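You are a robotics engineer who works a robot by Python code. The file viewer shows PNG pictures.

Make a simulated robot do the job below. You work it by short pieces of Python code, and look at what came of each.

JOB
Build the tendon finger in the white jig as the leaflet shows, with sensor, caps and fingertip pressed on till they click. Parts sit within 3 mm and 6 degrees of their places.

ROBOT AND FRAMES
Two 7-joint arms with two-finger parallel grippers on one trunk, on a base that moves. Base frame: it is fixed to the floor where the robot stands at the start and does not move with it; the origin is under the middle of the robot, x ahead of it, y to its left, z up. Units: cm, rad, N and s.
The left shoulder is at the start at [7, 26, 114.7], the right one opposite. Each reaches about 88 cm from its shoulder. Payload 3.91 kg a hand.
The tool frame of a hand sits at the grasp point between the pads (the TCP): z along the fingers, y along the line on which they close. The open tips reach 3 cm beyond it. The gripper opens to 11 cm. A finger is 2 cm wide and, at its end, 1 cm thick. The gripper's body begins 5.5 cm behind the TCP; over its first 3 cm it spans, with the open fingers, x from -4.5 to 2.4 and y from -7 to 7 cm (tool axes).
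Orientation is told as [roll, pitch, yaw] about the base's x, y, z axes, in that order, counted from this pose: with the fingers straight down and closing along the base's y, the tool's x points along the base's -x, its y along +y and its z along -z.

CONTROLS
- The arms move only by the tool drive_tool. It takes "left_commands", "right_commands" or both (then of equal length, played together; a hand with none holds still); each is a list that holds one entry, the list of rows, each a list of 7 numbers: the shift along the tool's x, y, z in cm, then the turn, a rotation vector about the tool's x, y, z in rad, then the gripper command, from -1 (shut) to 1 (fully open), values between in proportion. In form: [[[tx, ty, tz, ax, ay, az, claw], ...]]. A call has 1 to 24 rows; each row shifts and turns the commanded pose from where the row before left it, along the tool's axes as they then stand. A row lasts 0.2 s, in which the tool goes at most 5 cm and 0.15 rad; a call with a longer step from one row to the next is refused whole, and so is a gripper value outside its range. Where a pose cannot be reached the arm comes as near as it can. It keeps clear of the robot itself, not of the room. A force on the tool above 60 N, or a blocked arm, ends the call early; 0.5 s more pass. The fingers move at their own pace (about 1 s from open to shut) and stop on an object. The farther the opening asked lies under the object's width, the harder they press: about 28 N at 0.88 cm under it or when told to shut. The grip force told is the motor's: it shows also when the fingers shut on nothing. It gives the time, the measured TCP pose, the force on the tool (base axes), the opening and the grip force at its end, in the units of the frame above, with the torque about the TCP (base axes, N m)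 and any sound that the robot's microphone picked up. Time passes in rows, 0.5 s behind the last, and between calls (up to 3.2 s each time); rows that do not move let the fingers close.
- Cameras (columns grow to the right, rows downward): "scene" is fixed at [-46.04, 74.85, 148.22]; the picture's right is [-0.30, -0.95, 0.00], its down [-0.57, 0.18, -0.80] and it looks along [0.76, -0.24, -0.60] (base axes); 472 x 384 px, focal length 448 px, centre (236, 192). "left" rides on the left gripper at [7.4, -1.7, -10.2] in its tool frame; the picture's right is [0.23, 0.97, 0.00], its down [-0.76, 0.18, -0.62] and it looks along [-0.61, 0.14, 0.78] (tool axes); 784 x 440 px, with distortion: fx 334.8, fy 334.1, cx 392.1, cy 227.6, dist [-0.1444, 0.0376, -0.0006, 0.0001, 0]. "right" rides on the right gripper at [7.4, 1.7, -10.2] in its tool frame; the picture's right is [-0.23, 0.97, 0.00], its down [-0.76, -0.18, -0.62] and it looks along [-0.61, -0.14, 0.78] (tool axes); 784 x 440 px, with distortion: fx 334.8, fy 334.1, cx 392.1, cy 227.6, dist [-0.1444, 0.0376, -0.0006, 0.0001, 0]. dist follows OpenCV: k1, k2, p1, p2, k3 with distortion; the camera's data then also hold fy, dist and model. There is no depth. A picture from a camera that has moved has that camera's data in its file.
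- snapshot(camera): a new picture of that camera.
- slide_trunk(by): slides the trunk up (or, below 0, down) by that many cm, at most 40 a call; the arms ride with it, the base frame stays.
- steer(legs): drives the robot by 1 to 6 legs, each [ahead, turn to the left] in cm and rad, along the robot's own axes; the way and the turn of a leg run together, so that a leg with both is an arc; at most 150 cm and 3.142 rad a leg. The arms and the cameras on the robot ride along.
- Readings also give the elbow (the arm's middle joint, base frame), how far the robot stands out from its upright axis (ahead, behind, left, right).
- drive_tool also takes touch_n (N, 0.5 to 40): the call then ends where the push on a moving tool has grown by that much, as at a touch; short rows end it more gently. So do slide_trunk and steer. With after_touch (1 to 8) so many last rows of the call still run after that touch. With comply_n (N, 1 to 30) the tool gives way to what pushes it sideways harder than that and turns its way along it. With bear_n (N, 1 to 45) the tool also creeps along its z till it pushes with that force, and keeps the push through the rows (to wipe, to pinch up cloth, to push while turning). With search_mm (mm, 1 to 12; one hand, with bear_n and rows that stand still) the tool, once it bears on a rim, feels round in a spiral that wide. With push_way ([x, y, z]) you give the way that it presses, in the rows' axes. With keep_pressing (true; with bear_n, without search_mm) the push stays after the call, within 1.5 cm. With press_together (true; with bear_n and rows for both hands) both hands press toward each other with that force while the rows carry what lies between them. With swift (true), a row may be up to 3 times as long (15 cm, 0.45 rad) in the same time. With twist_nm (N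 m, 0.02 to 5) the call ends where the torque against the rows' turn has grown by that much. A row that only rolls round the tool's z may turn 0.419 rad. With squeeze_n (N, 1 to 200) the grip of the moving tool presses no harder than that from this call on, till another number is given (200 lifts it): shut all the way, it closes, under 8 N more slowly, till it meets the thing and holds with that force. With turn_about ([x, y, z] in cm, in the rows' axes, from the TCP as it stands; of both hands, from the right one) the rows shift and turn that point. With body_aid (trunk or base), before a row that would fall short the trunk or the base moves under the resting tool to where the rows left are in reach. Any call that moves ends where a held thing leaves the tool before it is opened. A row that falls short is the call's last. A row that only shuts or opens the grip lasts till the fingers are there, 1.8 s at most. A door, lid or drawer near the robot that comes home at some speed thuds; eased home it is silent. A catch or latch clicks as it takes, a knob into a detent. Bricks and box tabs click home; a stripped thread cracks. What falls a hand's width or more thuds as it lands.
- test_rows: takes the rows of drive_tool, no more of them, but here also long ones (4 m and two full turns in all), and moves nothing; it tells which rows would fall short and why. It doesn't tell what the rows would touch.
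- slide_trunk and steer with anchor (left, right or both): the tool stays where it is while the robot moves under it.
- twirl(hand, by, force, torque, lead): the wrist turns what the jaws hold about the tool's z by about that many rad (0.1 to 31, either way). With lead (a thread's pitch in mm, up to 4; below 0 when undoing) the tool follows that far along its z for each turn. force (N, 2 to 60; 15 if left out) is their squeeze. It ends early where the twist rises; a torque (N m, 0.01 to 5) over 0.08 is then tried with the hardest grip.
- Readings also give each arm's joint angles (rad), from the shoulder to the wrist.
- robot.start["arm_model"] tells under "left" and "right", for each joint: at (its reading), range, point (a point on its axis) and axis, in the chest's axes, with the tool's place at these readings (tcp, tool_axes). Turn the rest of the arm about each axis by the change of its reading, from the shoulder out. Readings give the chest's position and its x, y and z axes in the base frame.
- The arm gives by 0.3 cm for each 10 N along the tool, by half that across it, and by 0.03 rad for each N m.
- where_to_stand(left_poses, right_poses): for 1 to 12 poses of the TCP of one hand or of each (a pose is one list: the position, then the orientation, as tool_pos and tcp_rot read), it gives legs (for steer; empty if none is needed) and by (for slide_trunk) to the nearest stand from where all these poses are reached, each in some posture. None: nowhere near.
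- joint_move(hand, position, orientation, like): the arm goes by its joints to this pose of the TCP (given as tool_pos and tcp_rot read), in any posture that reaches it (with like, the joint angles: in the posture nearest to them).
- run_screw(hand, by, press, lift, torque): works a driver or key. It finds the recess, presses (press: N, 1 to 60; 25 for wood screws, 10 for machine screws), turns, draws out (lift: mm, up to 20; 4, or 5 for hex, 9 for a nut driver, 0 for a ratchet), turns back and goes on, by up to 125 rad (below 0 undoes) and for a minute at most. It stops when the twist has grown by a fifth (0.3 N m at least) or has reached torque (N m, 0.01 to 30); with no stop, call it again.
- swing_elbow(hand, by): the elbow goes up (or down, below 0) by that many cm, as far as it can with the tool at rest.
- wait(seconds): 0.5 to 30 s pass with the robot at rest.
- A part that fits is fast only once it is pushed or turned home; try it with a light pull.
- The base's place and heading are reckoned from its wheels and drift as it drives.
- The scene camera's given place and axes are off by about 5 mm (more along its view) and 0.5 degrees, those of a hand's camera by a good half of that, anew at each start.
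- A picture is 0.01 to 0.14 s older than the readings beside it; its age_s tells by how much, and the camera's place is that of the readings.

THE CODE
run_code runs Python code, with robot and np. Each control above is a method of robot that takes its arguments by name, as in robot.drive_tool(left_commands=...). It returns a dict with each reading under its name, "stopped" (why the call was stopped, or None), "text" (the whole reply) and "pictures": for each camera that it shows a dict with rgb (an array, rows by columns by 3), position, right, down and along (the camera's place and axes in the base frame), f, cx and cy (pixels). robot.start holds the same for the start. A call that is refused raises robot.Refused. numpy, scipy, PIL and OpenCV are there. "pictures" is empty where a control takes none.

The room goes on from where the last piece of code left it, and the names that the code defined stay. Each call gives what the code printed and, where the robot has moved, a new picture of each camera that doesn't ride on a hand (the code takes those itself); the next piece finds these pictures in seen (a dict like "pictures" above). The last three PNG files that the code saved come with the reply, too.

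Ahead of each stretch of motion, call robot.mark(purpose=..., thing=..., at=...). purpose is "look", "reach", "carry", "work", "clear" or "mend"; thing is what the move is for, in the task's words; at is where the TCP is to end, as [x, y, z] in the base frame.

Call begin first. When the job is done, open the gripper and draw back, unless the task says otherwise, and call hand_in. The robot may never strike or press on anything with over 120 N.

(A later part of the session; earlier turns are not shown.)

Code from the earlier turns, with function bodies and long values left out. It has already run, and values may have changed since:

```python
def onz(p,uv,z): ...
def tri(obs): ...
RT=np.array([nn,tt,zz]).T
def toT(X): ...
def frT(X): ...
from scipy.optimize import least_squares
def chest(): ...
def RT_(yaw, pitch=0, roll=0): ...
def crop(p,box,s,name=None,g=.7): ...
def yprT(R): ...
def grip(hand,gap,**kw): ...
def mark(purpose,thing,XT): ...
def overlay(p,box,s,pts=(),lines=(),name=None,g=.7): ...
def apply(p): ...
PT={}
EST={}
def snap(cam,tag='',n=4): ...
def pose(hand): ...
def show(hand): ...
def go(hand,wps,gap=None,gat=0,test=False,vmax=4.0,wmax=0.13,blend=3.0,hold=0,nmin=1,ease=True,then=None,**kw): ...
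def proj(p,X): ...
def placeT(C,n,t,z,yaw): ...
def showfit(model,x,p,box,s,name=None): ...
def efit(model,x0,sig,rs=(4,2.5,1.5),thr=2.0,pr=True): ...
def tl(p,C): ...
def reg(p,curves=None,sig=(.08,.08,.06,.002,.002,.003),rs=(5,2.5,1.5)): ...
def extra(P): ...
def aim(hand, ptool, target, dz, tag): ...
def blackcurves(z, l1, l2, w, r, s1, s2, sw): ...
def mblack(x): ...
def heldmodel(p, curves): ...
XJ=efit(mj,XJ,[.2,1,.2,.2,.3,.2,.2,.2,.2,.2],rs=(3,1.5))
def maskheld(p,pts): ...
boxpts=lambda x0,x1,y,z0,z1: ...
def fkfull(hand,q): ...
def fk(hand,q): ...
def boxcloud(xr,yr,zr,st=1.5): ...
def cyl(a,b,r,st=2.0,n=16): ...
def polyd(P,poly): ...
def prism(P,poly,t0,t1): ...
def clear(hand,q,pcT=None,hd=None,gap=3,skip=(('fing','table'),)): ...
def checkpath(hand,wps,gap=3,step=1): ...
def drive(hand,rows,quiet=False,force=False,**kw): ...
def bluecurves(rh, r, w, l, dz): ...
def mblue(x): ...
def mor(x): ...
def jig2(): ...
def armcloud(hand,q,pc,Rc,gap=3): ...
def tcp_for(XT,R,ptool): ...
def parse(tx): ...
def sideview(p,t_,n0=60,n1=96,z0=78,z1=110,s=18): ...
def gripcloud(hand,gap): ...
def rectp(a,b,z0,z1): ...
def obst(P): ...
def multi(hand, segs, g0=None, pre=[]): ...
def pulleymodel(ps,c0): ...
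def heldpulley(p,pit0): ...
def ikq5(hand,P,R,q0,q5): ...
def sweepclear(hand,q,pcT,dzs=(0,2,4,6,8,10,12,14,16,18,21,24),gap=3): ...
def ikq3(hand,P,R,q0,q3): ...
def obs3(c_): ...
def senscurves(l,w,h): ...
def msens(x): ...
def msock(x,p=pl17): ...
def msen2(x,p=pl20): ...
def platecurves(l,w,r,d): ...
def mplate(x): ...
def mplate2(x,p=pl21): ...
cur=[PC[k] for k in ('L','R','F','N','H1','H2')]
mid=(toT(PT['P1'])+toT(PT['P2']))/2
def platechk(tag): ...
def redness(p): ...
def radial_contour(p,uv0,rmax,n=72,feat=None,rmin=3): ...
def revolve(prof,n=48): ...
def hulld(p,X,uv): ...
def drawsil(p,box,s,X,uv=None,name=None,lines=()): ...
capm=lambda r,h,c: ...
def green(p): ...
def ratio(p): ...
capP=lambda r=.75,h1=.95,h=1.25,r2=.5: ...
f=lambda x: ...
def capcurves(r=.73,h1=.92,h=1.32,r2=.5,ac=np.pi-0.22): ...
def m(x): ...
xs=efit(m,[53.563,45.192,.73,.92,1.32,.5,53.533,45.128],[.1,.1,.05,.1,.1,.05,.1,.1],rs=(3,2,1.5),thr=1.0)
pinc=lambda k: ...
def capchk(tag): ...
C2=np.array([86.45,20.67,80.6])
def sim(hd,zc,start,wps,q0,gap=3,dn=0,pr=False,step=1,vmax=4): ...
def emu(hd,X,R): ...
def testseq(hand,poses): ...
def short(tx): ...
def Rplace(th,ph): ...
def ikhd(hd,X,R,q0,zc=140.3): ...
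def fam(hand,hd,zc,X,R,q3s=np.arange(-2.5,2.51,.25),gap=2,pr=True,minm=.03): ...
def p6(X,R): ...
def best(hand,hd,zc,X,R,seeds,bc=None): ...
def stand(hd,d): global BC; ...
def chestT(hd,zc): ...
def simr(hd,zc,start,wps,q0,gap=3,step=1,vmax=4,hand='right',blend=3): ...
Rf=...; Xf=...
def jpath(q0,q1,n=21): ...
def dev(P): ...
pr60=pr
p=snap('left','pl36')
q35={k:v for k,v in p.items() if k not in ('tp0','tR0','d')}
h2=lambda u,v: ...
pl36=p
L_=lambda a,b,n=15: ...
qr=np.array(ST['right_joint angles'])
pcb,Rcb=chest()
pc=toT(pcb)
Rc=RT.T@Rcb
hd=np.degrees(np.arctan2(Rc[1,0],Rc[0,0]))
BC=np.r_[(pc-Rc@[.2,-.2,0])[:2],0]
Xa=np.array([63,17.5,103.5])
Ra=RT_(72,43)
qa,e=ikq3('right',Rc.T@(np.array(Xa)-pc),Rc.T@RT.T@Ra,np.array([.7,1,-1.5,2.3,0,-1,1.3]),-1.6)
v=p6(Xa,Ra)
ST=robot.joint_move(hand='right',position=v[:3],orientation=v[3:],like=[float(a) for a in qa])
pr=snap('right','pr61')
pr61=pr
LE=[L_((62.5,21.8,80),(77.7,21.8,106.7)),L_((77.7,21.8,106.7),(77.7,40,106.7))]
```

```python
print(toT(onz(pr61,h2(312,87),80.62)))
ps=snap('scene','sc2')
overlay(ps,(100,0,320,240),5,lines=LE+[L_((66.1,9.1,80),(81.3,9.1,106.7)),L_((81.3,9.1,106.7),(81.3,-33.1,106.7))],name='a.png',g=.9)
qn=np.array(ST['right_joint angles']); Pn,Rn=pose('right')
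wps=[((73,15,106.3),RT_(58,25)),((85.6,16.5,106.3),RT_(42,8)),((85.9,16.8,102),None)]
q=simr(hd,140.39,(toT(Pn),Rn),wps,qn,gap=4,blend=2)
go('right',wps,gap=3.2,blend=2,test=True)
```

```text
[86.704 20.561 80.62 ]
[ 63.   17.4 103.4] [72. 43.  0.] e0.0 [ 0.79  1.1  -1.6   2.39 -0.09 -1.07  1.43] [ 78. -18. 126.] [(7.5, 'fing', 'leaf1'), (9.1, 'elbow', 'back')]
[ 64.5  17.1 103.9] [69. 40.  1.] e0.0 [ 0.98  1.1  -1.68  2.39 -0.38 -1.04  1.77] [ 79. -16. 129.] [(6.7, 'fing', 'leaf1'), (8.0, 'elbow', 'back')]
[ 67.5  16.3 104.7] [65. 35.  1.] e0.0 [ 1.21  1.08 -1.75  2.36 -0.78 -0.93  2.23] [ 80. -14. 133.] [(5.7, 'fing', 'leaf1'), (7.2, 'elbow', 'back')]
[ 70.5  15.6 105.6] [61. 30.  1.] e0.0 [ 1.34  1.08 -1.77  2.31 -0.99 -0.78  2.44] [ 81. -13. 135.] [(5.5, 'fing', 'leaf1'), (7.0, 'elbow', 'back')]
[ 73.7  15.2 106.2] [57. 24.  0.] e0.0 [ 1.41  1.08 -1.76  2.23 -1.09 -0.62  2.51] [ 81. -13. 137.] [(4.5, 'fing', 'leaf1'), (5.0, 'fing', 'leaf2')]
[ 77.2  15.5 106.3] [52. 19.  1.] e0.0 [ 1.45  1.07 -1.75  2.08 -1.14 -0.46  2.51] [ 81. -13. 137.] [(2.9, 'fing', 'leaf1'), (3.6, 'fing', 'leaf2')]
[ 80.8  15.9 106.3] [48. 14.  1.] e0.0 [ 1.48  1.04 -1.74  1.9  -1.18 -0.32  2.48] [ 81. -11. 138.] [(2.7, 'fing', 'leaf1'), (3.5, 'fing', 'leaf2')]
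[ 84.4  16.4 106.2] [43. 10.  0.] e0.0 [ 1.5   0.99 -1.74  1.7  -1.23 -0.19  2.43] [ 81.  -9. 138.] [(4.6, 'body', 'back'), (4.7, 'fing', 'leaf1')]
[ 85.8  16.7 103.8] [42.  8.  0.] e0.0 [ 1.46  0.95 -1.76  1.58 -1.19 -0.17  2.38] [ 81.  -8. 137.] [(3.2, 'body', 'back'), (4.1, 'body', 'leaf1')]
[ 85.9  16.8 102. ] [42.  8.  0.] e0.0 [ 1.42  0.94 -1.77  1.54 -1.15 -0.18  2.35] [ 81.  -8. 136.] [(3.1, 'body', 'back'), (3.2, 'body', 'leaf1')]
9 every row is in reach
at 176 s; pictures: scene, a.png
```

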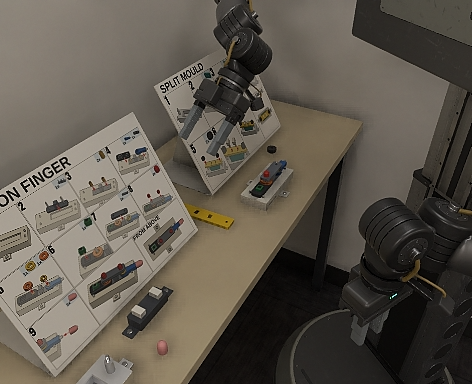

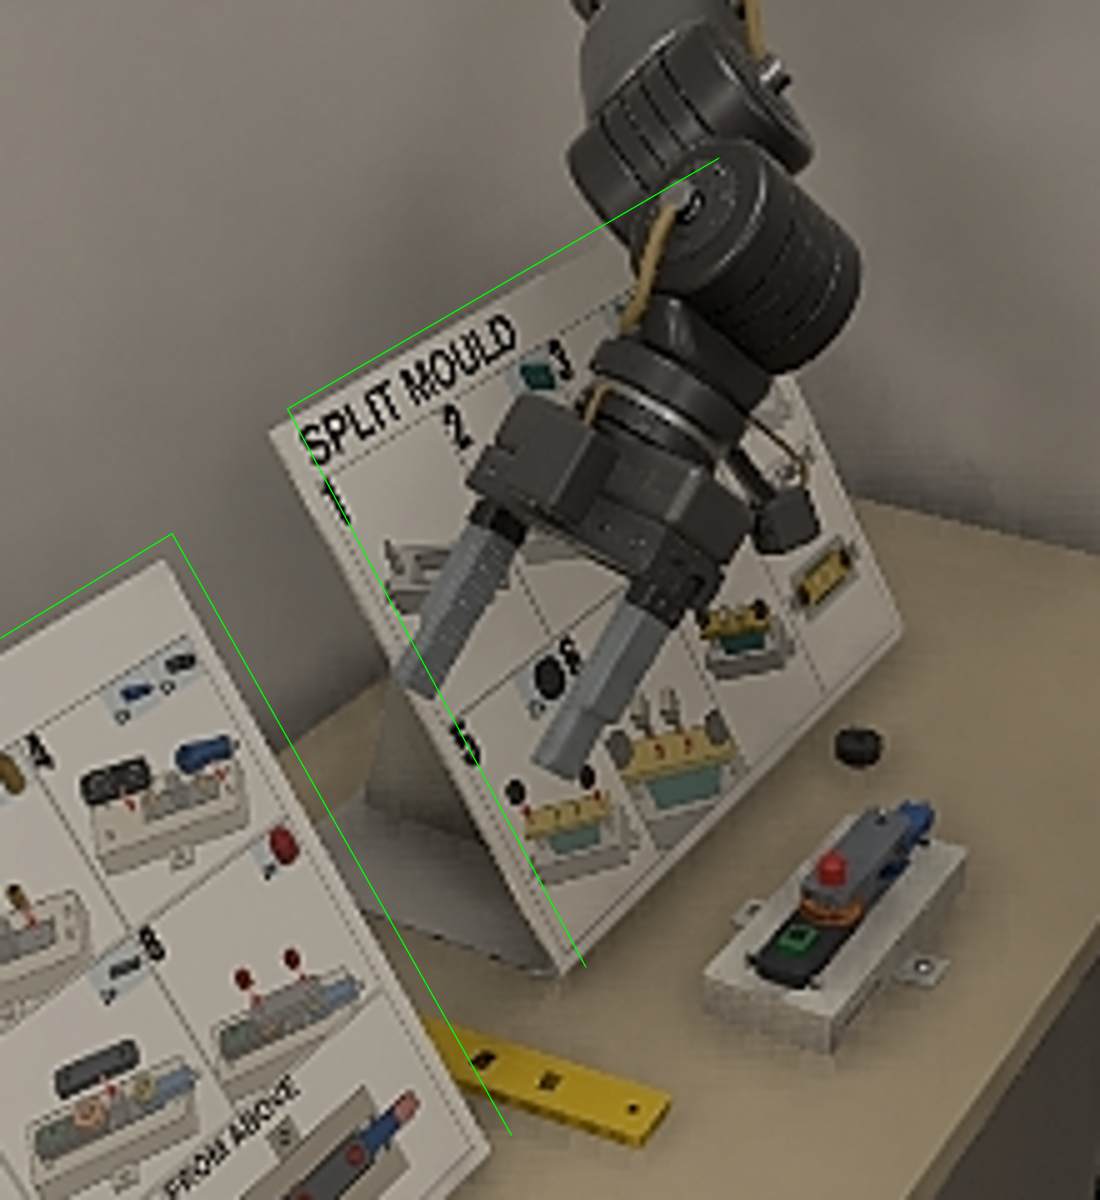

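```python
go('right',wps,gap=3.2,blend=2,vmax=3.5)
pr=snap('right','pr62'); pr62=pr
overlay(pr,(0,0,784,440),2,pts=[frT((86.7,20.56,80.6))],lines=[L_((62.5,21.8,80),(77.7,21.8,106.7)),L_((66.1,9.1,80),(81.3,9.1,106.7))],name='b.png',g=.8)
ps=snap('scene','sc3'); crop(ps,(80,0,300,220),5,'a.png',.9)
qn=np.array(ST['right_joint angles']); Pn,Rn=pose('right')
Xf=tcp_for((86.7,20.56,80.6),Rf,(0,0,2.7))
q=simr(hd,140.39,(toT(Pn),Rn),[((86.2,17.5,95),Rf),(Xf+[0,0,5],None),(Xf,None)],qn,gap=3.2,blend=2)
```

```text
t=178.4 right T [ 85.9   17.14 102.33] ypr [42.2  8.  -0.3] F [ 0.5 -0.1  0.1] M [-0.02 -0.01  0.  ] gap 3.21 gf 0.0 | q [ 1.44  0.92 -1.8   1.54 -1.14 -0.17  2.36] elb [ 81.  -7. 136.] zc 140.41 stop: None []
[ 85.9  17.1 102.3] [42.  8. -0.] e0.0 [ 1.45  0.92 -1.8   1.54 -1.15 -0.17  2.36] [ 81.  -7. 137.] [(3.1, 'body', 'back'), (3.1, 'body', 'leaf1')]
[ 86.   17.2 100.4] [42.  8. -0.] e0.0 [ 1.41  0.91 -1.81  1.5  -1.1  -0.18  2.35] [ 81.  -7. 136.] [(2.8, 'body', 'leaf1'), (3.0, 'body', 'back')]
[86.1 17.4 96.5] [40.  8. -0.] e0.0 [ 1.33  0.87 -1.82  1.42 -1.02 -0.18  2.33] [ 80.  -6. 133.] [(2.6, 'cam', 'leaf2'), (2.7, 'body', 'leaf1')]
[86.3 18.5 92.7] [40.  8.  0.] e0.0 [ 1.27  0.8  -1.84  1.3  -0.94 -0.17  2.29] [ 80.  -4. 131.] [(2.8, 'body', 'back'), (2.9, 'cam', 'leaf2')]
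[86.4 19.9 89.1] [40.  8.  0.] e0.0 [ 1.2   0.72 -1.85  1.14 -0.87 -0.13  2.24] [ 78.  -1. 129.] [(2.7, 'body', 'back'), (3.2, 'j6', 'leaf1')]
[86.4 20.3 85.2] [40.  8.  0.] e0.0 [ 1.13  0.64 -1.87  0.99 -0.8  -0.09  2.2 ] [ 77.   1. 126.] [(2.7, 'body', 'back'), (3.1, 'j5', 'leaf1')]
[86.4 20.3 83.3] [40.  8.  0.] e0.0 [ 1.1   0.6  -1.88  0.91 -0.76 -0.06  2.17] [ 76.   2. 125.] [(1.9, 'j5', 'leaf1'), (2.7, 'body', 'back')]
at 178 s; pictures: scene, b.png, a.png
```

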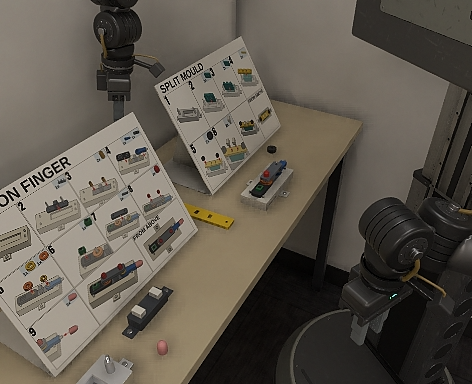

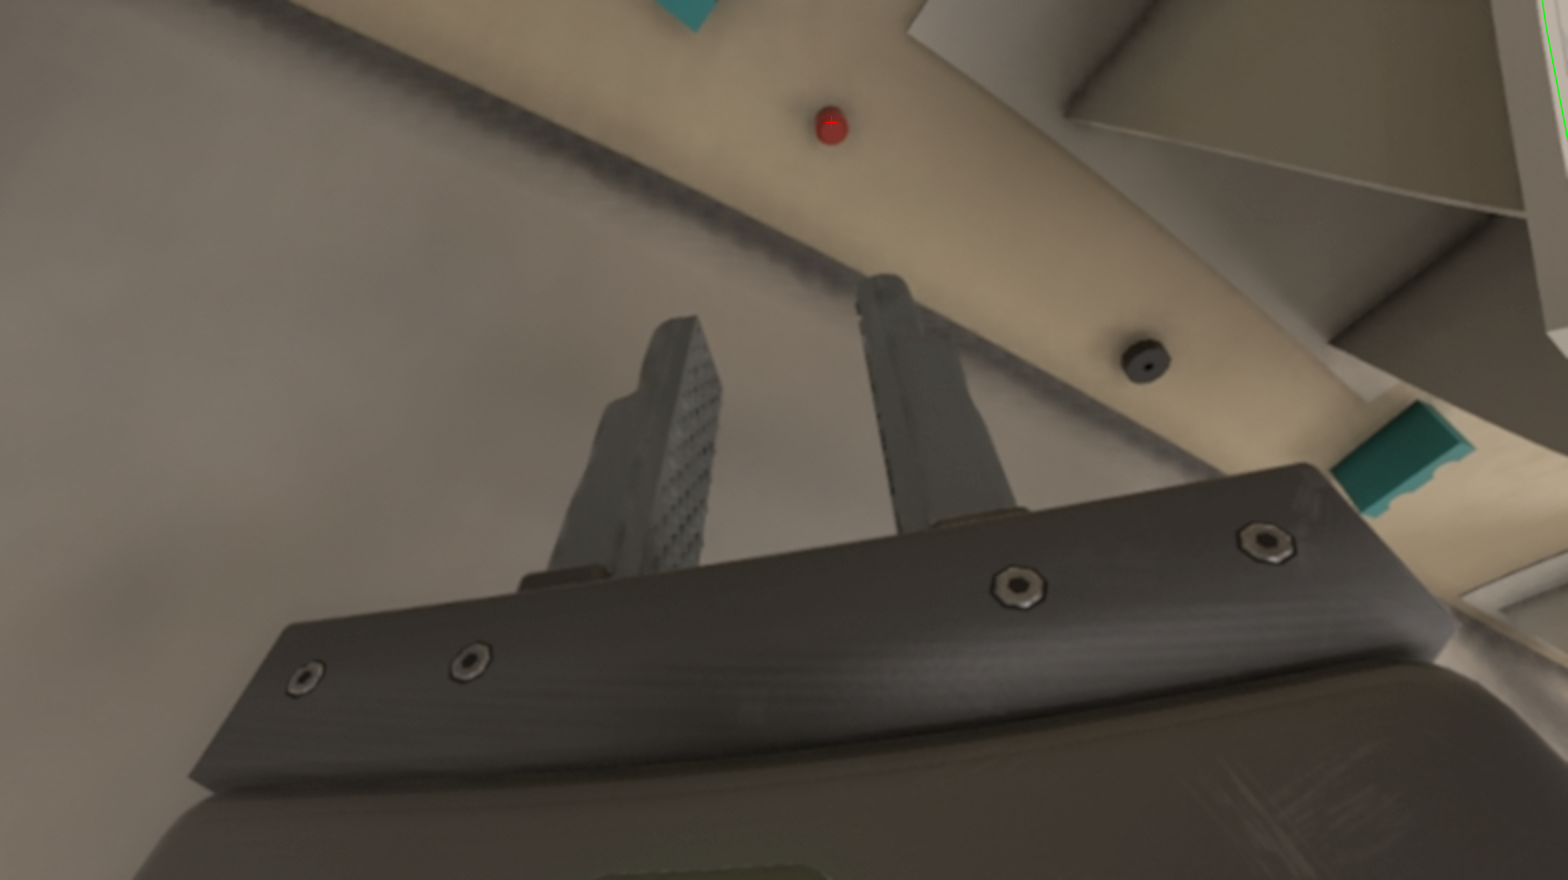

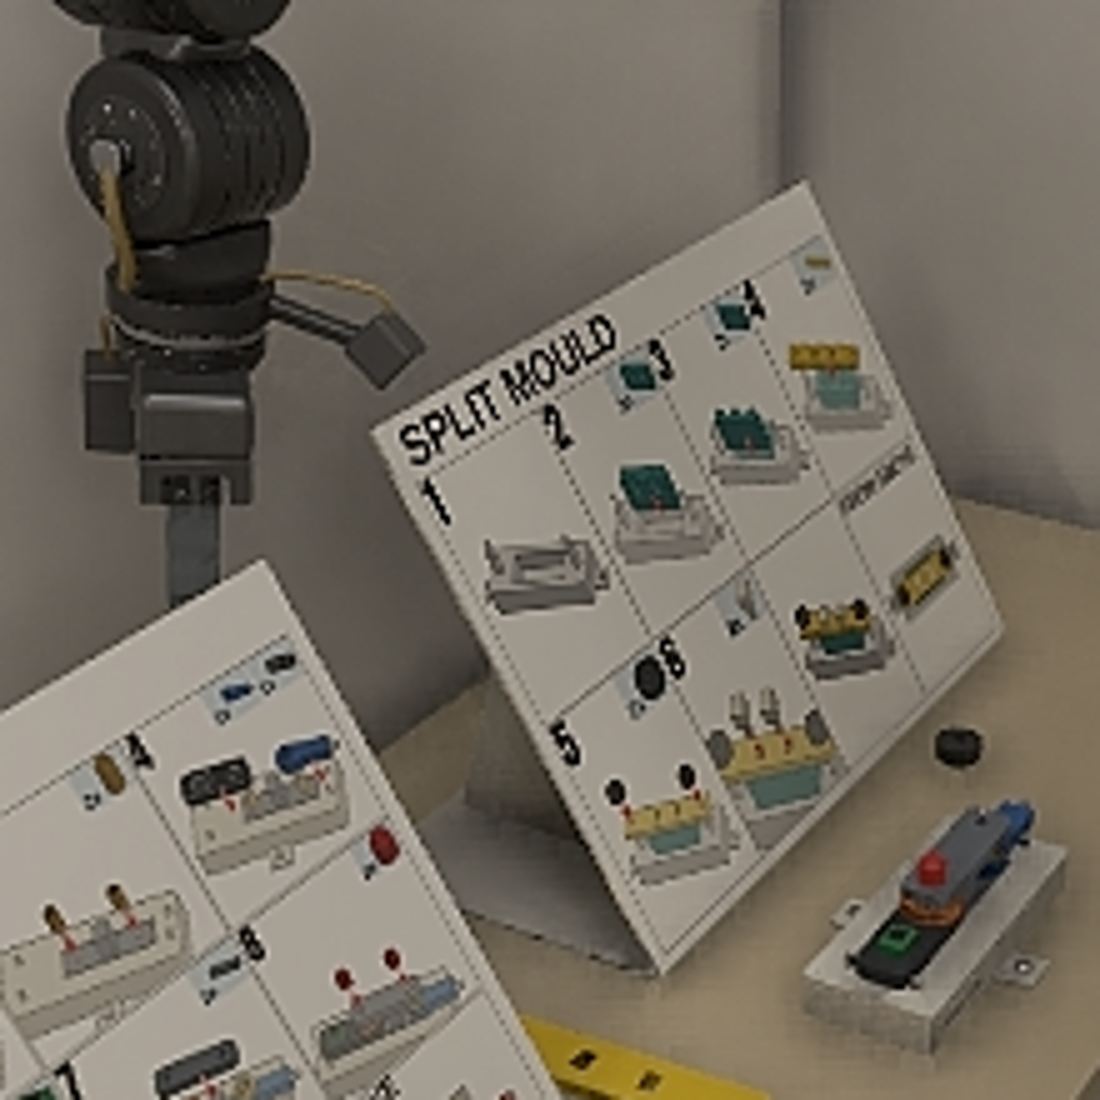

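```python
c2=toT(onz(pr62,h2(831,126),80.62)); print(c2,'fin',toT(onz(pr62,h2(1068,115),80.3)),'teal',toT(onz(pr62,h2(695,30),84)))
Rf=RT_(42,6.5); Xf=tcp_for((c2[0],c2[1],80.0),Rf,(0,0,3.3)); print(Xf)
wps=[((86.2,17.6,95),RT_(41,7.5)),(Xf+[0,0,6],Rf),(Xf+[0,0,3],None)]
q=simr(hd,140.39,(toT(Pn),Rn),wps+[(Xf,None)],qn,gap=3.2,blend=2,vmax=2.5)
go('right',wps,blend=2,vmax=2.5)
pr=snap('right','pr63'); pr63=pr
overlay(pr,(0,0,784,440),2,pts=[frT(c2)],name='b.png',g=.8)
ps=snap('scene','sc3'); crop(ps,(60,0,280,220),5,'a.png',.9)
print(clear('right',np.array(ST['right_joint angles']),gap=3.2)[:6])
```

```text
[86.859 20.65  80.62 ] fin [80.937 29.875 80.3  ] teal [85.275 13.545 84.   ]
[86.581 20.4   83.279]
[ 85.9  17.1 102.3] [42.  8. -0.] e0.0 [ 1.45  0.92 -1.8   1.54 -1.15 -0.17  2.36] [ 81.  -7. 137.] [(3.1, 'body', 'back'), (3.1, 'body', 'leaf1')]
[ 86.   17.2 101.1] [42.  8. -0.] e0.0 [ 1.42  0.91 -1.81  1.52 -1.12 -0.17  2.35] [ 81.  -7. 136.] [(2.8, 'body', 'leaf1'), (3.0, 'body', 'back')]
[86.1 17.4 98.6] [42.  8. -0.] e0.0 [ 1.38  0.89 -1.82  1.46 -1.07 -0.18  2.33] [ 81.  -6. 135.] [(2.8, 'body', 'leaf1'), (2.9, 'body', 'back')]
[86.2 17.6 96.2] [41.  8. -0.] e0.0 [ 1.33  0.86 -1.83  1.4  -1.01 -0.17  2.31] [ 80.  -5. 133.] [(2.5, 'cam', 'leaf2'), (2.7, 'body', 'leaf1')]
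[86.3 18.2 93.9] [41.  7. -0.] e0.0 [ 1.29  0.82 -1.84  1.32 -0.97 -0.16  2.28] [ 80.  -4. 132.] [(2.7, 'body', 'back'), (2.9, 'cam', 'leaf2')]
[86.4 19.2 91.6] [42.  7. -0.] e0.0 [ 1.25  0.76 -1.85  1.22 -0.93 -0.13  2.24] [ 79.  -2. 130.] [(2.5, 'body', 'back'), (3.1, 'cam', 'leaf2')]
[86.6 20.2 89.3] [42.  7. -0.] e0.0 [ 1.21  0.7  -1.86  1.1  -0.89 -0.09  2.2 ] [ 78.  -0. 129.] [(2.3, 'body', 'back'), (3.7, 'j5', 'back')]
[86.6 20.4 87. ] [42.  7.  0.] e0.0 [ 1.17  0.65 -1.87  1.01 -0.85 -0.06  2.17] [ 77.   1. 127.] [(2.3, 'body', 'back'), (3.5, 'j6', 'leaf1')]
[86.6 20.4 84.5] [42.  7.  0.] e0.0 [ 1.13  0.61 -1.89  0.91 -0.8  -0.03  2.14] [ 76.   2. 125.] [(2.3, 'body', 'back'), (2.6, 'j5', 'leaf1')]
[86.6 20.4 83.3] [42.  7.  0.] e0.0 [ 1.1   0.58 -1.89  0.85 -0.78 -0.01  2.13] [ 76.   2. 124.] [(2.3, 'body', 'back'), (2.4, 'j5', 'leaf1')]
t=180.6 right T [86.59 20.3  86.05] ypr [41.9  6.4  0.3] F [ 0.3 -0.8 -0.3] M [-0.01 -0.01  0.01] gap 3.21 gf 0.2 | q [ 1.15  0.64 -1.86  0.98 -0.84 -0.05  2.15] elb [ 77.   1. 126.] zc 140.23 stop: None []
[(2.2, 'body', 'back'), (2.3, 'fing', 'teal'), (3.2, 'fing', 'foot1'), (3.7, 'j5', 'back'), (3.8, 'j5', 'leaf1'), (3.9, 'j6', 'leaf1')]
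at 181 s; pictures: scene, b.png, a.png
```

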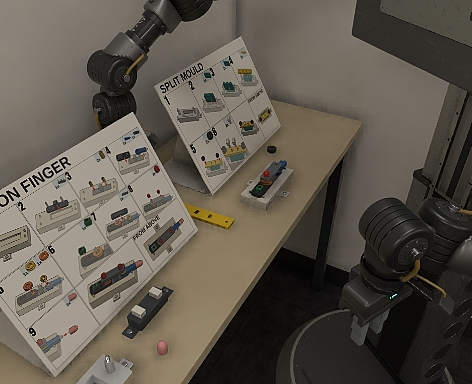

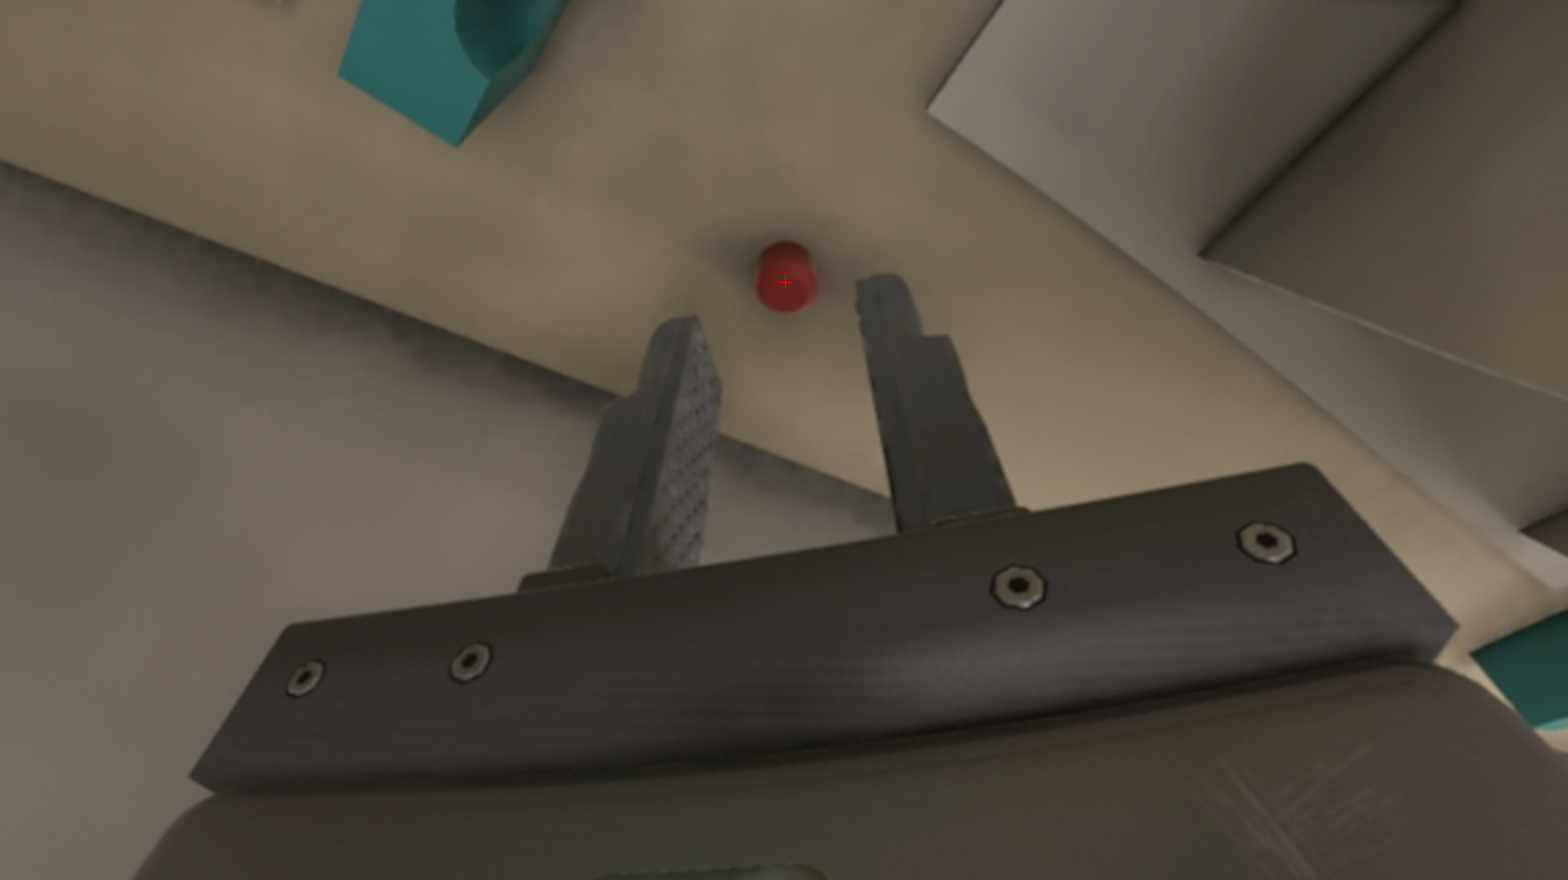

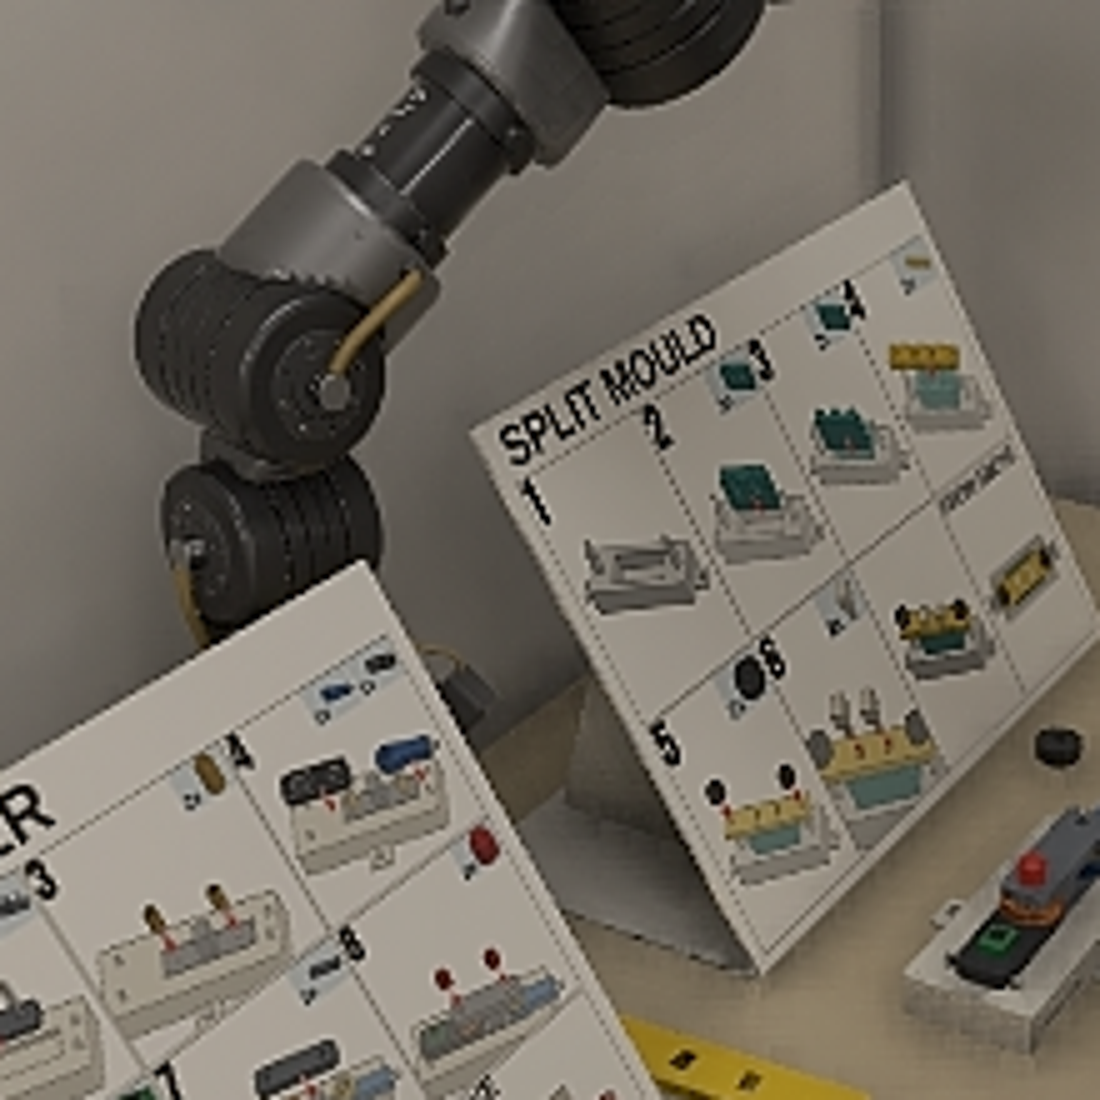

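```python
CR=capcurves(*xs[2:6],ac=np.pi-.22)
capX=capP(.75,.945,1.28,.494)
def capsil(p,uv0,x0,zfree=.001):
    uv=radial_contour(p,uv0,28,feat=ratio(p),rmin=8)
    s=least_squares(lambda x:np.r_[hulld(p,placeT(capX,x[0],x[1],x[2],0),uv)+x[3],(x[2]-80)/zfree],[*x0,80,0],loss='soft_l1',f_scale=.3); print('cap',s.x,np.abs(s.fun).mean()); return s.x,uv
xf,uv=capsil(pr63,h2(786,277),c2[:2])
print('foot corner',toT(tri([(pr61,h2(387,37)),(pr62,h2(908,35)),(pr63,h2(926,108))])[0]) if False else [toT(onz(q_,h2(*u_),80.3)) for q_,u_ in ((pr61,(387,37)),(pr62,(908,35)),(pr63,(926,108)))])
Xf=tcp_for((xf[0],xf[1],80.0),Rf,(0.07,0,3.33)); print(Xf)
go('right',[(Xf,Rf)],vmax=1.2,touch_n=6)
pr=snap('right','pr64'); pr64=pr
u0=proj(pr,frT((xf[0],xf[1],80.6)))[0]
xf2,uv=capsil(pr,u0,xf[:2]); print('in tool',pr['tR'].T@(frT((xf2[0],xf2[1],80))-pr['tp']))
u0=u0.astype(int); boxr=(u0[0]-60,u0[1]-45,u0[0]+60,u0[1]+45)
drawsil(pr,boxr,10,placeT(capX,xf2[0],xf2[1],80,0),uv,'a.png')
print(clear('right',np.array(ST['right_joint angles']),gap=3.2)[:6])
```

```text
cap [86.796 20.651 80.     0.65 ] 0.38294310803961334
foot corner [array([81.73 , 21.395, 80.3  ]), array([82.004, 21.503, 80.3  ]), array([81.828, 21.328, 80.3  ])]
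[86.568 20.445 83.317]
t=182.1 right T [86.46 20.41 83.3 ] ypr [42.1  6.7 -0.3] F [0.3 0.4 0.4] M [0.02 0.01 0.04] gap 3.21 gf 0.1 | q [ 1.1   0.59 -1.87  0.87 -0.79 -0.03  2.12] elb [ 76.   2. 124.] zc 140.22 stop: None []
cap [86.765 20.691 80.     0.705] 0.6716252603401404
in tool [-0.028  0.026  3.328]
[(1.8, 'fing', 'foot1'), (1.8, 'fing', 'teal'), (2.2, 'j5', 'leaf1'), (2.5, 'body', 'back'), (3.9, 'body', 'teal'), (4.2, 'j5', 'back')]
at 182 s; pictures: scene, a.png
```

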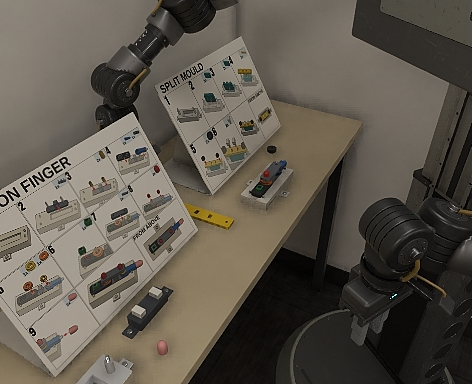

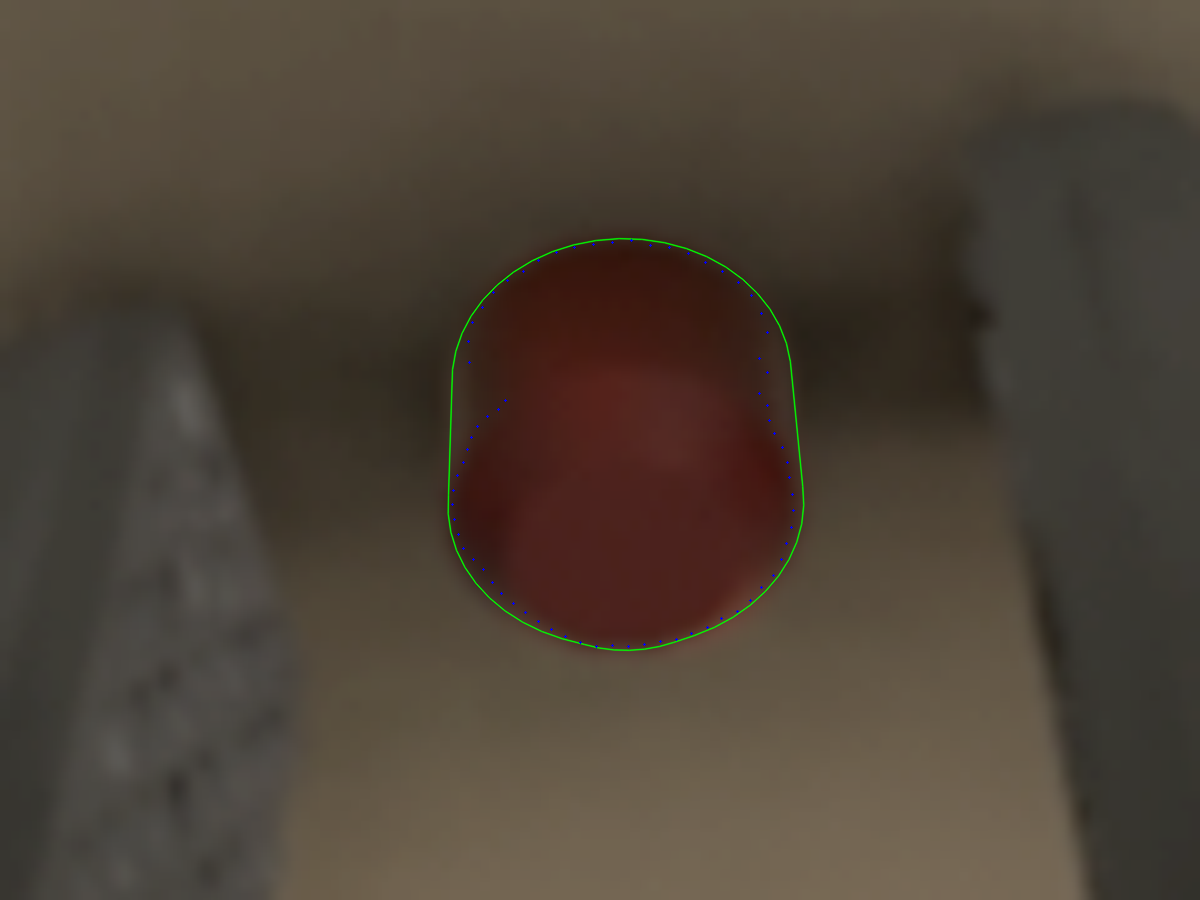

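```python
grip('right',0.4)
pr=snap('right','pr65'); pr65=pr
Pn,Rn=pose('right'); ypr=yprT(Rn)
b0=Rn.T@(frT((xf2[0],xf2[1],80))-Pn); print(b0,ypr)
xcap2=efit(heldmodel(pr,CR),[b0[0],0,b0[2],0,ypr[1],0],[.2,.2,.02,.1,.5,.5],rs=(4,2.5,1.5),thr=0.7)
showfit(heldmodel(pr,CR),xcap2,pr,boxr,10,'a.png')
qn=np.array(ST['right_joint angles']); Xn=toT(Pn)
Rp=RT_(90,ypr[1]); Xp=tcp_for(np.array([55.58,-5.37,85.72+2.2]),Rp,xcap2[:3]); print(Xp)
wps=[(Xn+[0,0,6],None),((86.2,17.6,95),RT_(41,7.5)),((85.6,16.5,106),RT_(42,8)),((73,15,105.5),RT_(66,14)),((58,-1,93.5),RT_(87,8)),(Xp,Rp)]
q=simr(hd,140.3,(Xn,Rn),wps,qn,gap=1.5,blend=2,vmax=3.5)
go('right',wps,blend=2,vmax=3.5,test=True)
print(XJ)
```

```text
t=182.9 right T [86.62 20.23 83.28] ypr [42.1  6.7 -0.3] F [ 1.5 -0.   0. ] M [-0.04 -0.01  0.01] gap 1.39 gf 26.4 | q [ 1.1   0.59 -1.87  0.87 -0.79 -0.03  2.12] elb [ 76.   2. 124.] zc 140.22 stop: None []
[-0.026  0.265  3.309] [42.054  6.695 -0.317]
fit [-0.056  0.002  3.313  0.     6.797  0.058] n 47/52 med 0.23 px
[55.582 -5.812 91.204]
[86.6 20.2 83.3] [42.  7. -0.] e0.0 [ 1.1   0.59 -1.87  0.87 -0.79 -0.03  2.12] [ 76.   2. 124.] [(2.3, 'body', 'back'), (2.4, 'j5', 'leaf1')]
[86.6 20.2 85. ] [42.  7. -0.] e0.0 [ 1.13  0.62 -1.86  0.94 -0.82 -0.05  2.14] [ 77.   1. 126.] [(2.3, 'body', 'back'), (3.0, 'j5', 'leaf1')]
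[86.6 20.2 88.3] [42.  7. -0.] e0.0 [ 1.19  0.68 -1.85  1.07 -0.89 -0.09  2.18] [ 78.  -0. 128.] [(2.3, 'body', 'back'), (3.6, 'j6', 'leaf1')]
[86.5 19.2 91.4] [42.  7. -0.] e0.0 [ 1.24  0.76 -1.83  1.21 -0.94 -0.14  2.23] [ 79.  -2. 130.] [(2.4, 'body', 'back'), (3.1, 'cam', 'leaf2')]
[86.2 17.9 94.5] [41.  7. -0.] e0.0 [ 1.29  0.84 -1.81  1.35 -0.99 -0.17  2.28] [ 80.  -5. 132.] [(2.6, 'cam', 'leaf2'), (2.7, 'body', 'back')]
[86.1 17.3 97.7] [41.  8.  0.] e0.0 [ 1.35  0.88 -1.8   1.44 -1.06 -0.18  2.32] [ 81.  -6. 134.] [(2.8, 'body', 'leaf1'), (2.8, 'cam', 'leaf2')]
[ 85.9  17.  101.1] [42.  8.  0.] e0.0 [ 1.41  0.92 -1.78  1.52 -1.13 -0.18  2.36] [ 81.  -7. 136.] [(2.9, 'body', 'leaf1'), (3.1, 'body', 'back')]
[ 85.7  16.7 104.4] [42.  8.  0.] e0.0 [ 1.47  0.95 -1.77  1.59 -1.2  -0.16  2.39] [ 81.  -8. 137.] [(3.3, 'body', 'back'), (4.4, 'body', 'leaf1')]
[ 83.9  16.3 105.9] [45.  9.  0.] e0.0 [ 1.5   0.98 -1.76  1.7  -1.23 -0.18  2.41] [ 81.  -9. 138.] [(4.9, 'body', 'back'), (5.3, 'body', 'leaf1')]
[ 80.6  15.9 105.8] [52. 10.  0.] e0.0 [ 1.49  1.01 -1.76  1.85 -1.21 -0.24  2.41] [ 81. -10. 138.] [(3.8, 'fing', 'leaf1'), (4.3, 'body', 'leaf2')]
[ 77.3  15.5 105.7] [58. 12.  0.] e0.0 [ 1.48  1.02 -1.77  1.98 -1.19 -0.31  2.4 ] [ 81. -11. 138.] [(3.9, 'fing', 'leaf1'), (4.0, 'body', 'leaf2')]
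[ 74.   15.  105.5] [64. 14.  0.] e0.0 [ 1.46  1.03 -1.77  2.1  -1.18 -0.38  2.39] [ 81. -11. 137.] [(4.9, 'fing', 'leaf1'), (5.1, 'body', 'leaf2')]
[ 71.6  13.5 104.3] [68. 13. -0.] e0.0 [ 1.42  1.04 -1.79  2.19 -1.16 -0.43  2.38] [ 81. -12. 136.] [(5.5, 'fing', 'leaf2'), (5.8, 'body', 'leaf2')]
[ 69.5  11.3 102.7] [71. 13. -0.] e0.0 [ 1.38  1.06 -1.82  2.24 -1.14 -0.49  2.35] [ 81. -12. 135.] [(5.4, 'fing', 'leaf2'), (6.3, 'body', 'leaf2')]
[ 67.5   9.2 101.1] [74. 12. -0.] e0.0 [ 1.32  1.07 -1.84  2.29 -1.11 -0.56  2.31] [ 81. -13. 134.] [(5.9, 'fing', 'leaf2'), (7.0, 'body', 'leaf2')]
[65.5  7.  99.5] [77. 11. -0.] e0.0 [ 1.26  1.08 -1.87  2.33 -1.07 -0.63  2.26] [ 81. -14. 133.] [(6.8, 'fing', 'leaf2'), (7.1, 'elbow', 'back')]
[63.5  4.9 97.9] [79. 10. -0.] e0.0 [ 1.18  1.09 -1.89  2.36 -1.03 -0.71  2.2 ] [ 80. -15. 132.] [(7.3, 'elbow', 'back'), (7.8, 'fing', 'leaf2')]
[61.5  2.7 96.3] [82.  9. -0.] e0.0 [ 1.1   1.09 -1.91  2.38 -0.97 -0.78  2.12] [ 80. -16. 130.] [(7.6, 'elbow', 'back'), (8.8, 'fing', 'leaf2')]
[59.5  0.6 94.7] [85.  9. -0.] e0.0 [ 1.01  1.1  -1.93  2.38 -0.89 -0.86  2.  ] [ 79. -17. 129.] [(8.1, 'elbow', 'back'), (9.8, 'fing', 'leaf2')]
[57.7 -1.7 93.2] [87.  8. -0.] e0.0 [ 0.9   1.12 -1.94  2.38 -0.78 -0.92  1.85] [ 78. -18. 128.] [(8.8, 'elbow', 'back'), (10.6, 'fing', 'leaf2')]
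[56.3 -4.4 91.9] [89.  7. -0.] e0.0 [ 0.77  1.16 -1.93  2.37 -0.6  -0.97  1.63] [ 77. -21. 127.] [(9.5, 'elbow', 'back'), (11.1, 'fing', 'leaf2')]
[55.6 -5.8 91.2] [90.  7.  0.] e0.0 [ 0.7   1.19 -1.93  2.36 -0.49 -0.99  1.51] [ 77. -22. 127.] [(10.0, 'elbow', 'back'), (11.4, 'fing', 'leaf2')]
21 every row is in reach
[55.617 -0.458 82.325  3.606 -9.16  80.344  5.778  0.47  -1.902  7.667]
at 183 s; pictures: scene, a.png
```

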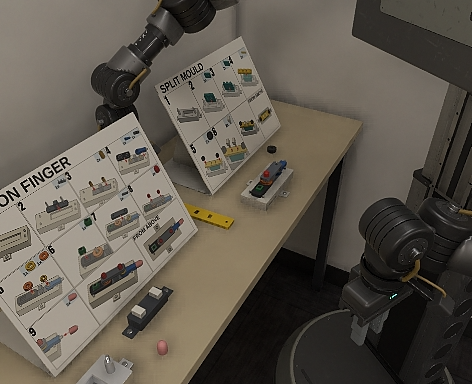

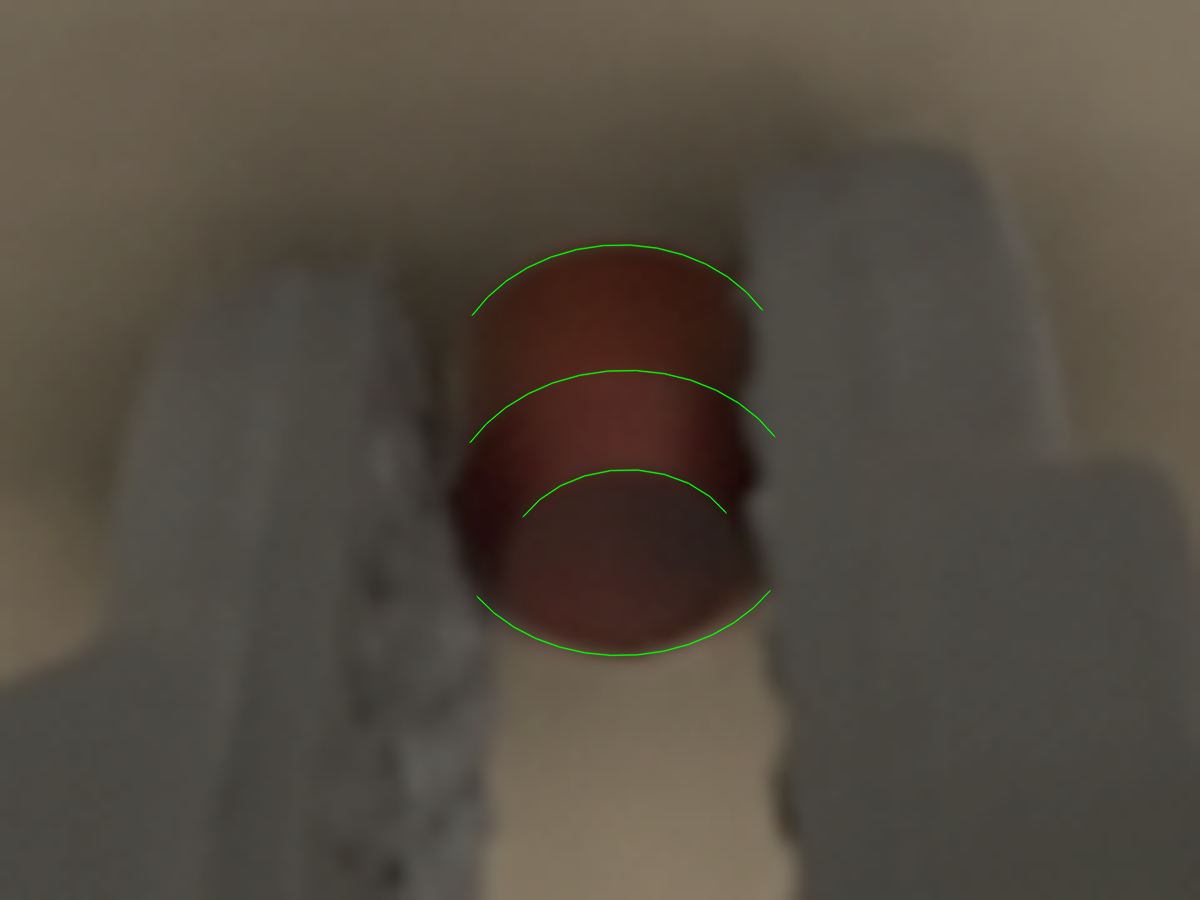

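```python
mark('carry','red cap',Xp-[0,0,3])
go('right',wps,blend=2,vmax=3.5)
pr=snap('right','pr66'); pr66=pr; raw=toT(pr['tp']); maskheld(pr,boxpts(-.9,.8,.8,2.0,3.45)); reg(pr,jig2(),sig=(.3,.3,.08,.002,.002,.006),rs=(8,4,2.5,1.5)); print('raw',raw)
x2=efit(heldmodel(pr,CR),xcap2,[.2,.2,.02,.1,1,1],rs=(2.5,1.5),thr=1.0)
print('to go',toT(PT['P2'])-toT(tl(pr,xcap2[:3])))
overlay(pr,(270,0,530,260),5,lines=[pinc('P2')]+jig2()+[placeT(C,mid[0],mid[1],84.85,-90.3) for C in cur[:4]],name='a.png')
```

```text
t=187.6 right T [55.56 -5.63 91.27] ypr [90.   6.8  0.4] F [0.2 0.6 0. ] M [-0.01  0.02  0.  ] gap 1.39 gf 27.0 | q [ 0.72  1.18 -1.95  2.36 -0.49 -0.98  1.51] elb [ 77. -22. 127.] zc 140.22 stop: None []
fit [-0.013 -0.037  0.089 -0.     0.001  0.001] n 101/101 med 0.12 px
reg pr66 [55.529 -5.644 91.357] [90.041  6.872  0.498]
raw [55.564 -5.626 91.268]
fit [-0.065  0.005  3.32   0.     6.555  0.024] n 50/52 med 0.34 px
to go [ 0.099 -0.138 -2.365]
at 188 s; pictures: scene, a.png
```

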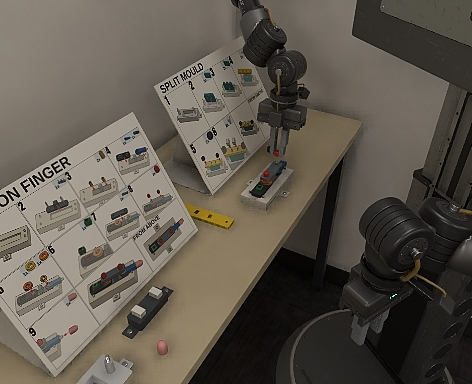

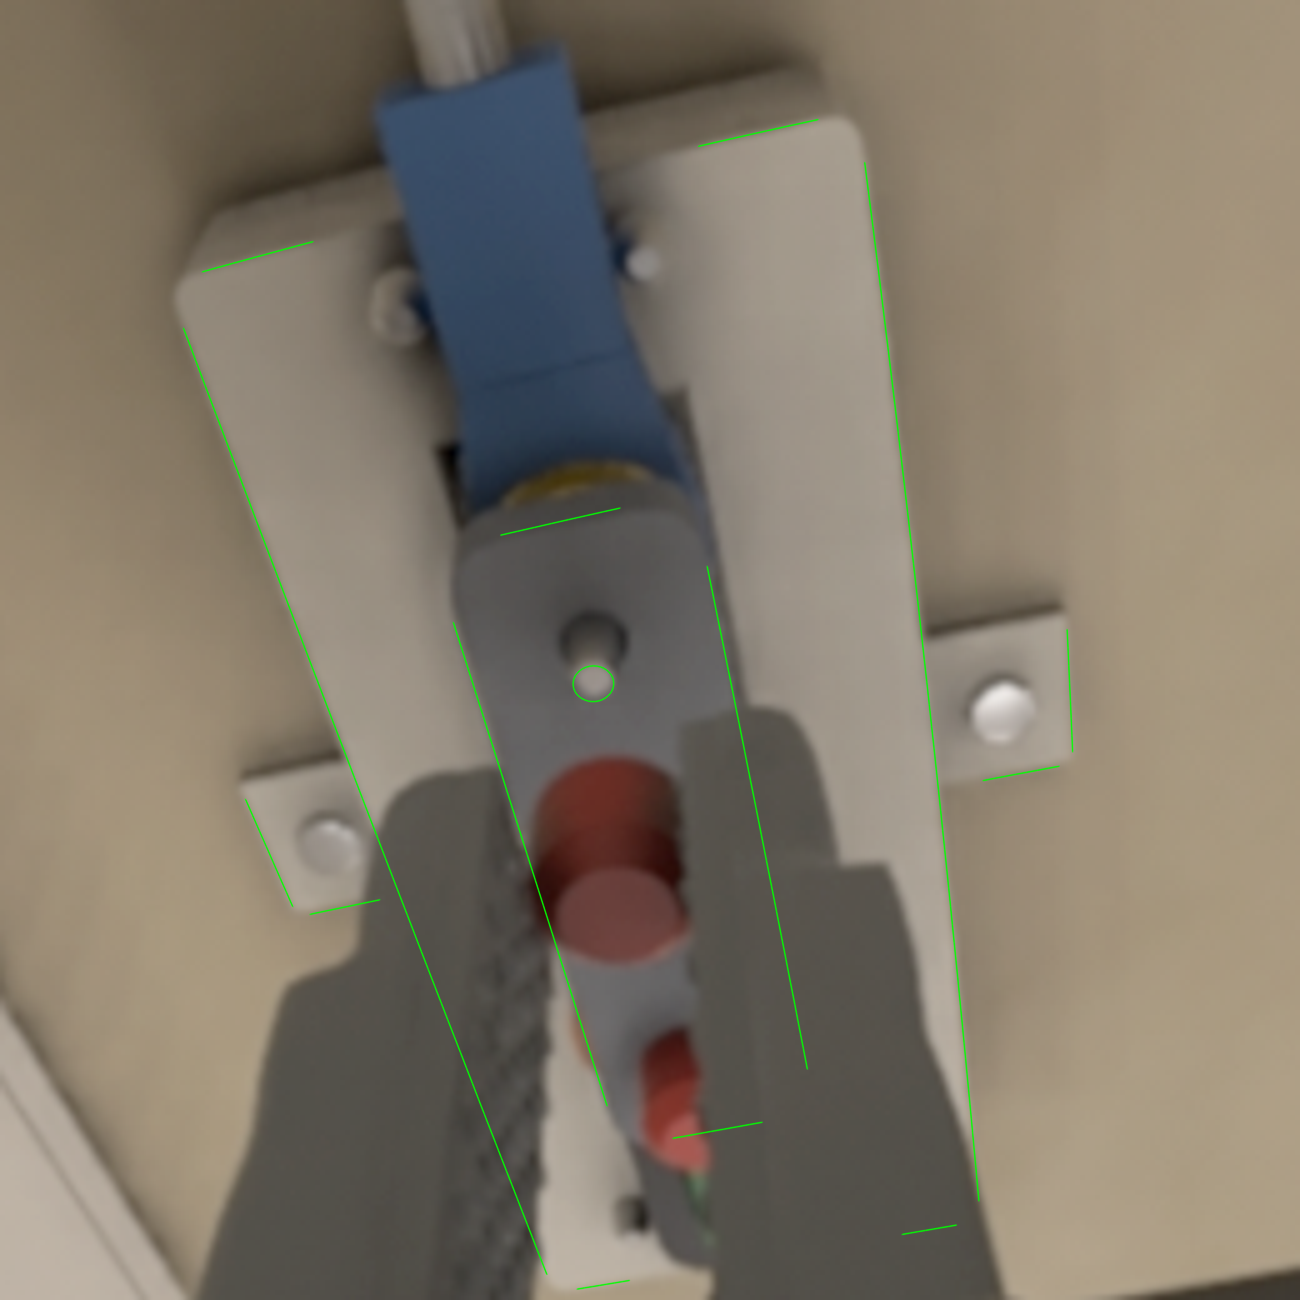

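```python
tg=np.array([55.60,-5.36,85.71]); pcap2=np.array([-0.06,0.003,3.315]); Rp=RT_(90,6.7)
go('right',[(tcp_for(tg+[0,0,.35],Rp,pcap2),Rp)],vmax=1.1)
def capchk2(tag):
    p=snap('right',tag); maskheld(p,boxpts(-.9,.8,.8,2.0,3.45)); reg(p,jig2(),sig=(.2,.2,.08,.002,.002,.004)); e=tg-toT(tl(p,pcap2)); print('to go',e); return p,e
pr,e=capchk2('pr67'); pr67=pr
overlay(pr,(270,0,530,260),4,lines=[pinc('P2')]+jig2(),name='a.png')
```

```text
t=188.6 right T [55.55 -5.78 89.25] ypr [90.   6.6 -0.2] F [ 0.1  0.1 -0.5] M [0.05 0.01 0.03] gap 1.39 gf 26.8 | q [ 0.66  1.16 -1.93  2.3  -0.4  -0.98  1.42] elb [ 76. -22. 126.] zc 140.22 stop: None []
fit [ 0.056 -0.011  0.096  0.001  0.002  0.002] n 88/88 med 0.10 px
reg pr67 [55.583 -5.831 89.343] [90.069  6.699 -0.195]
to go [ 0.01   0.025 -0.347]
at 189 s; pictures: scene, a.png
```

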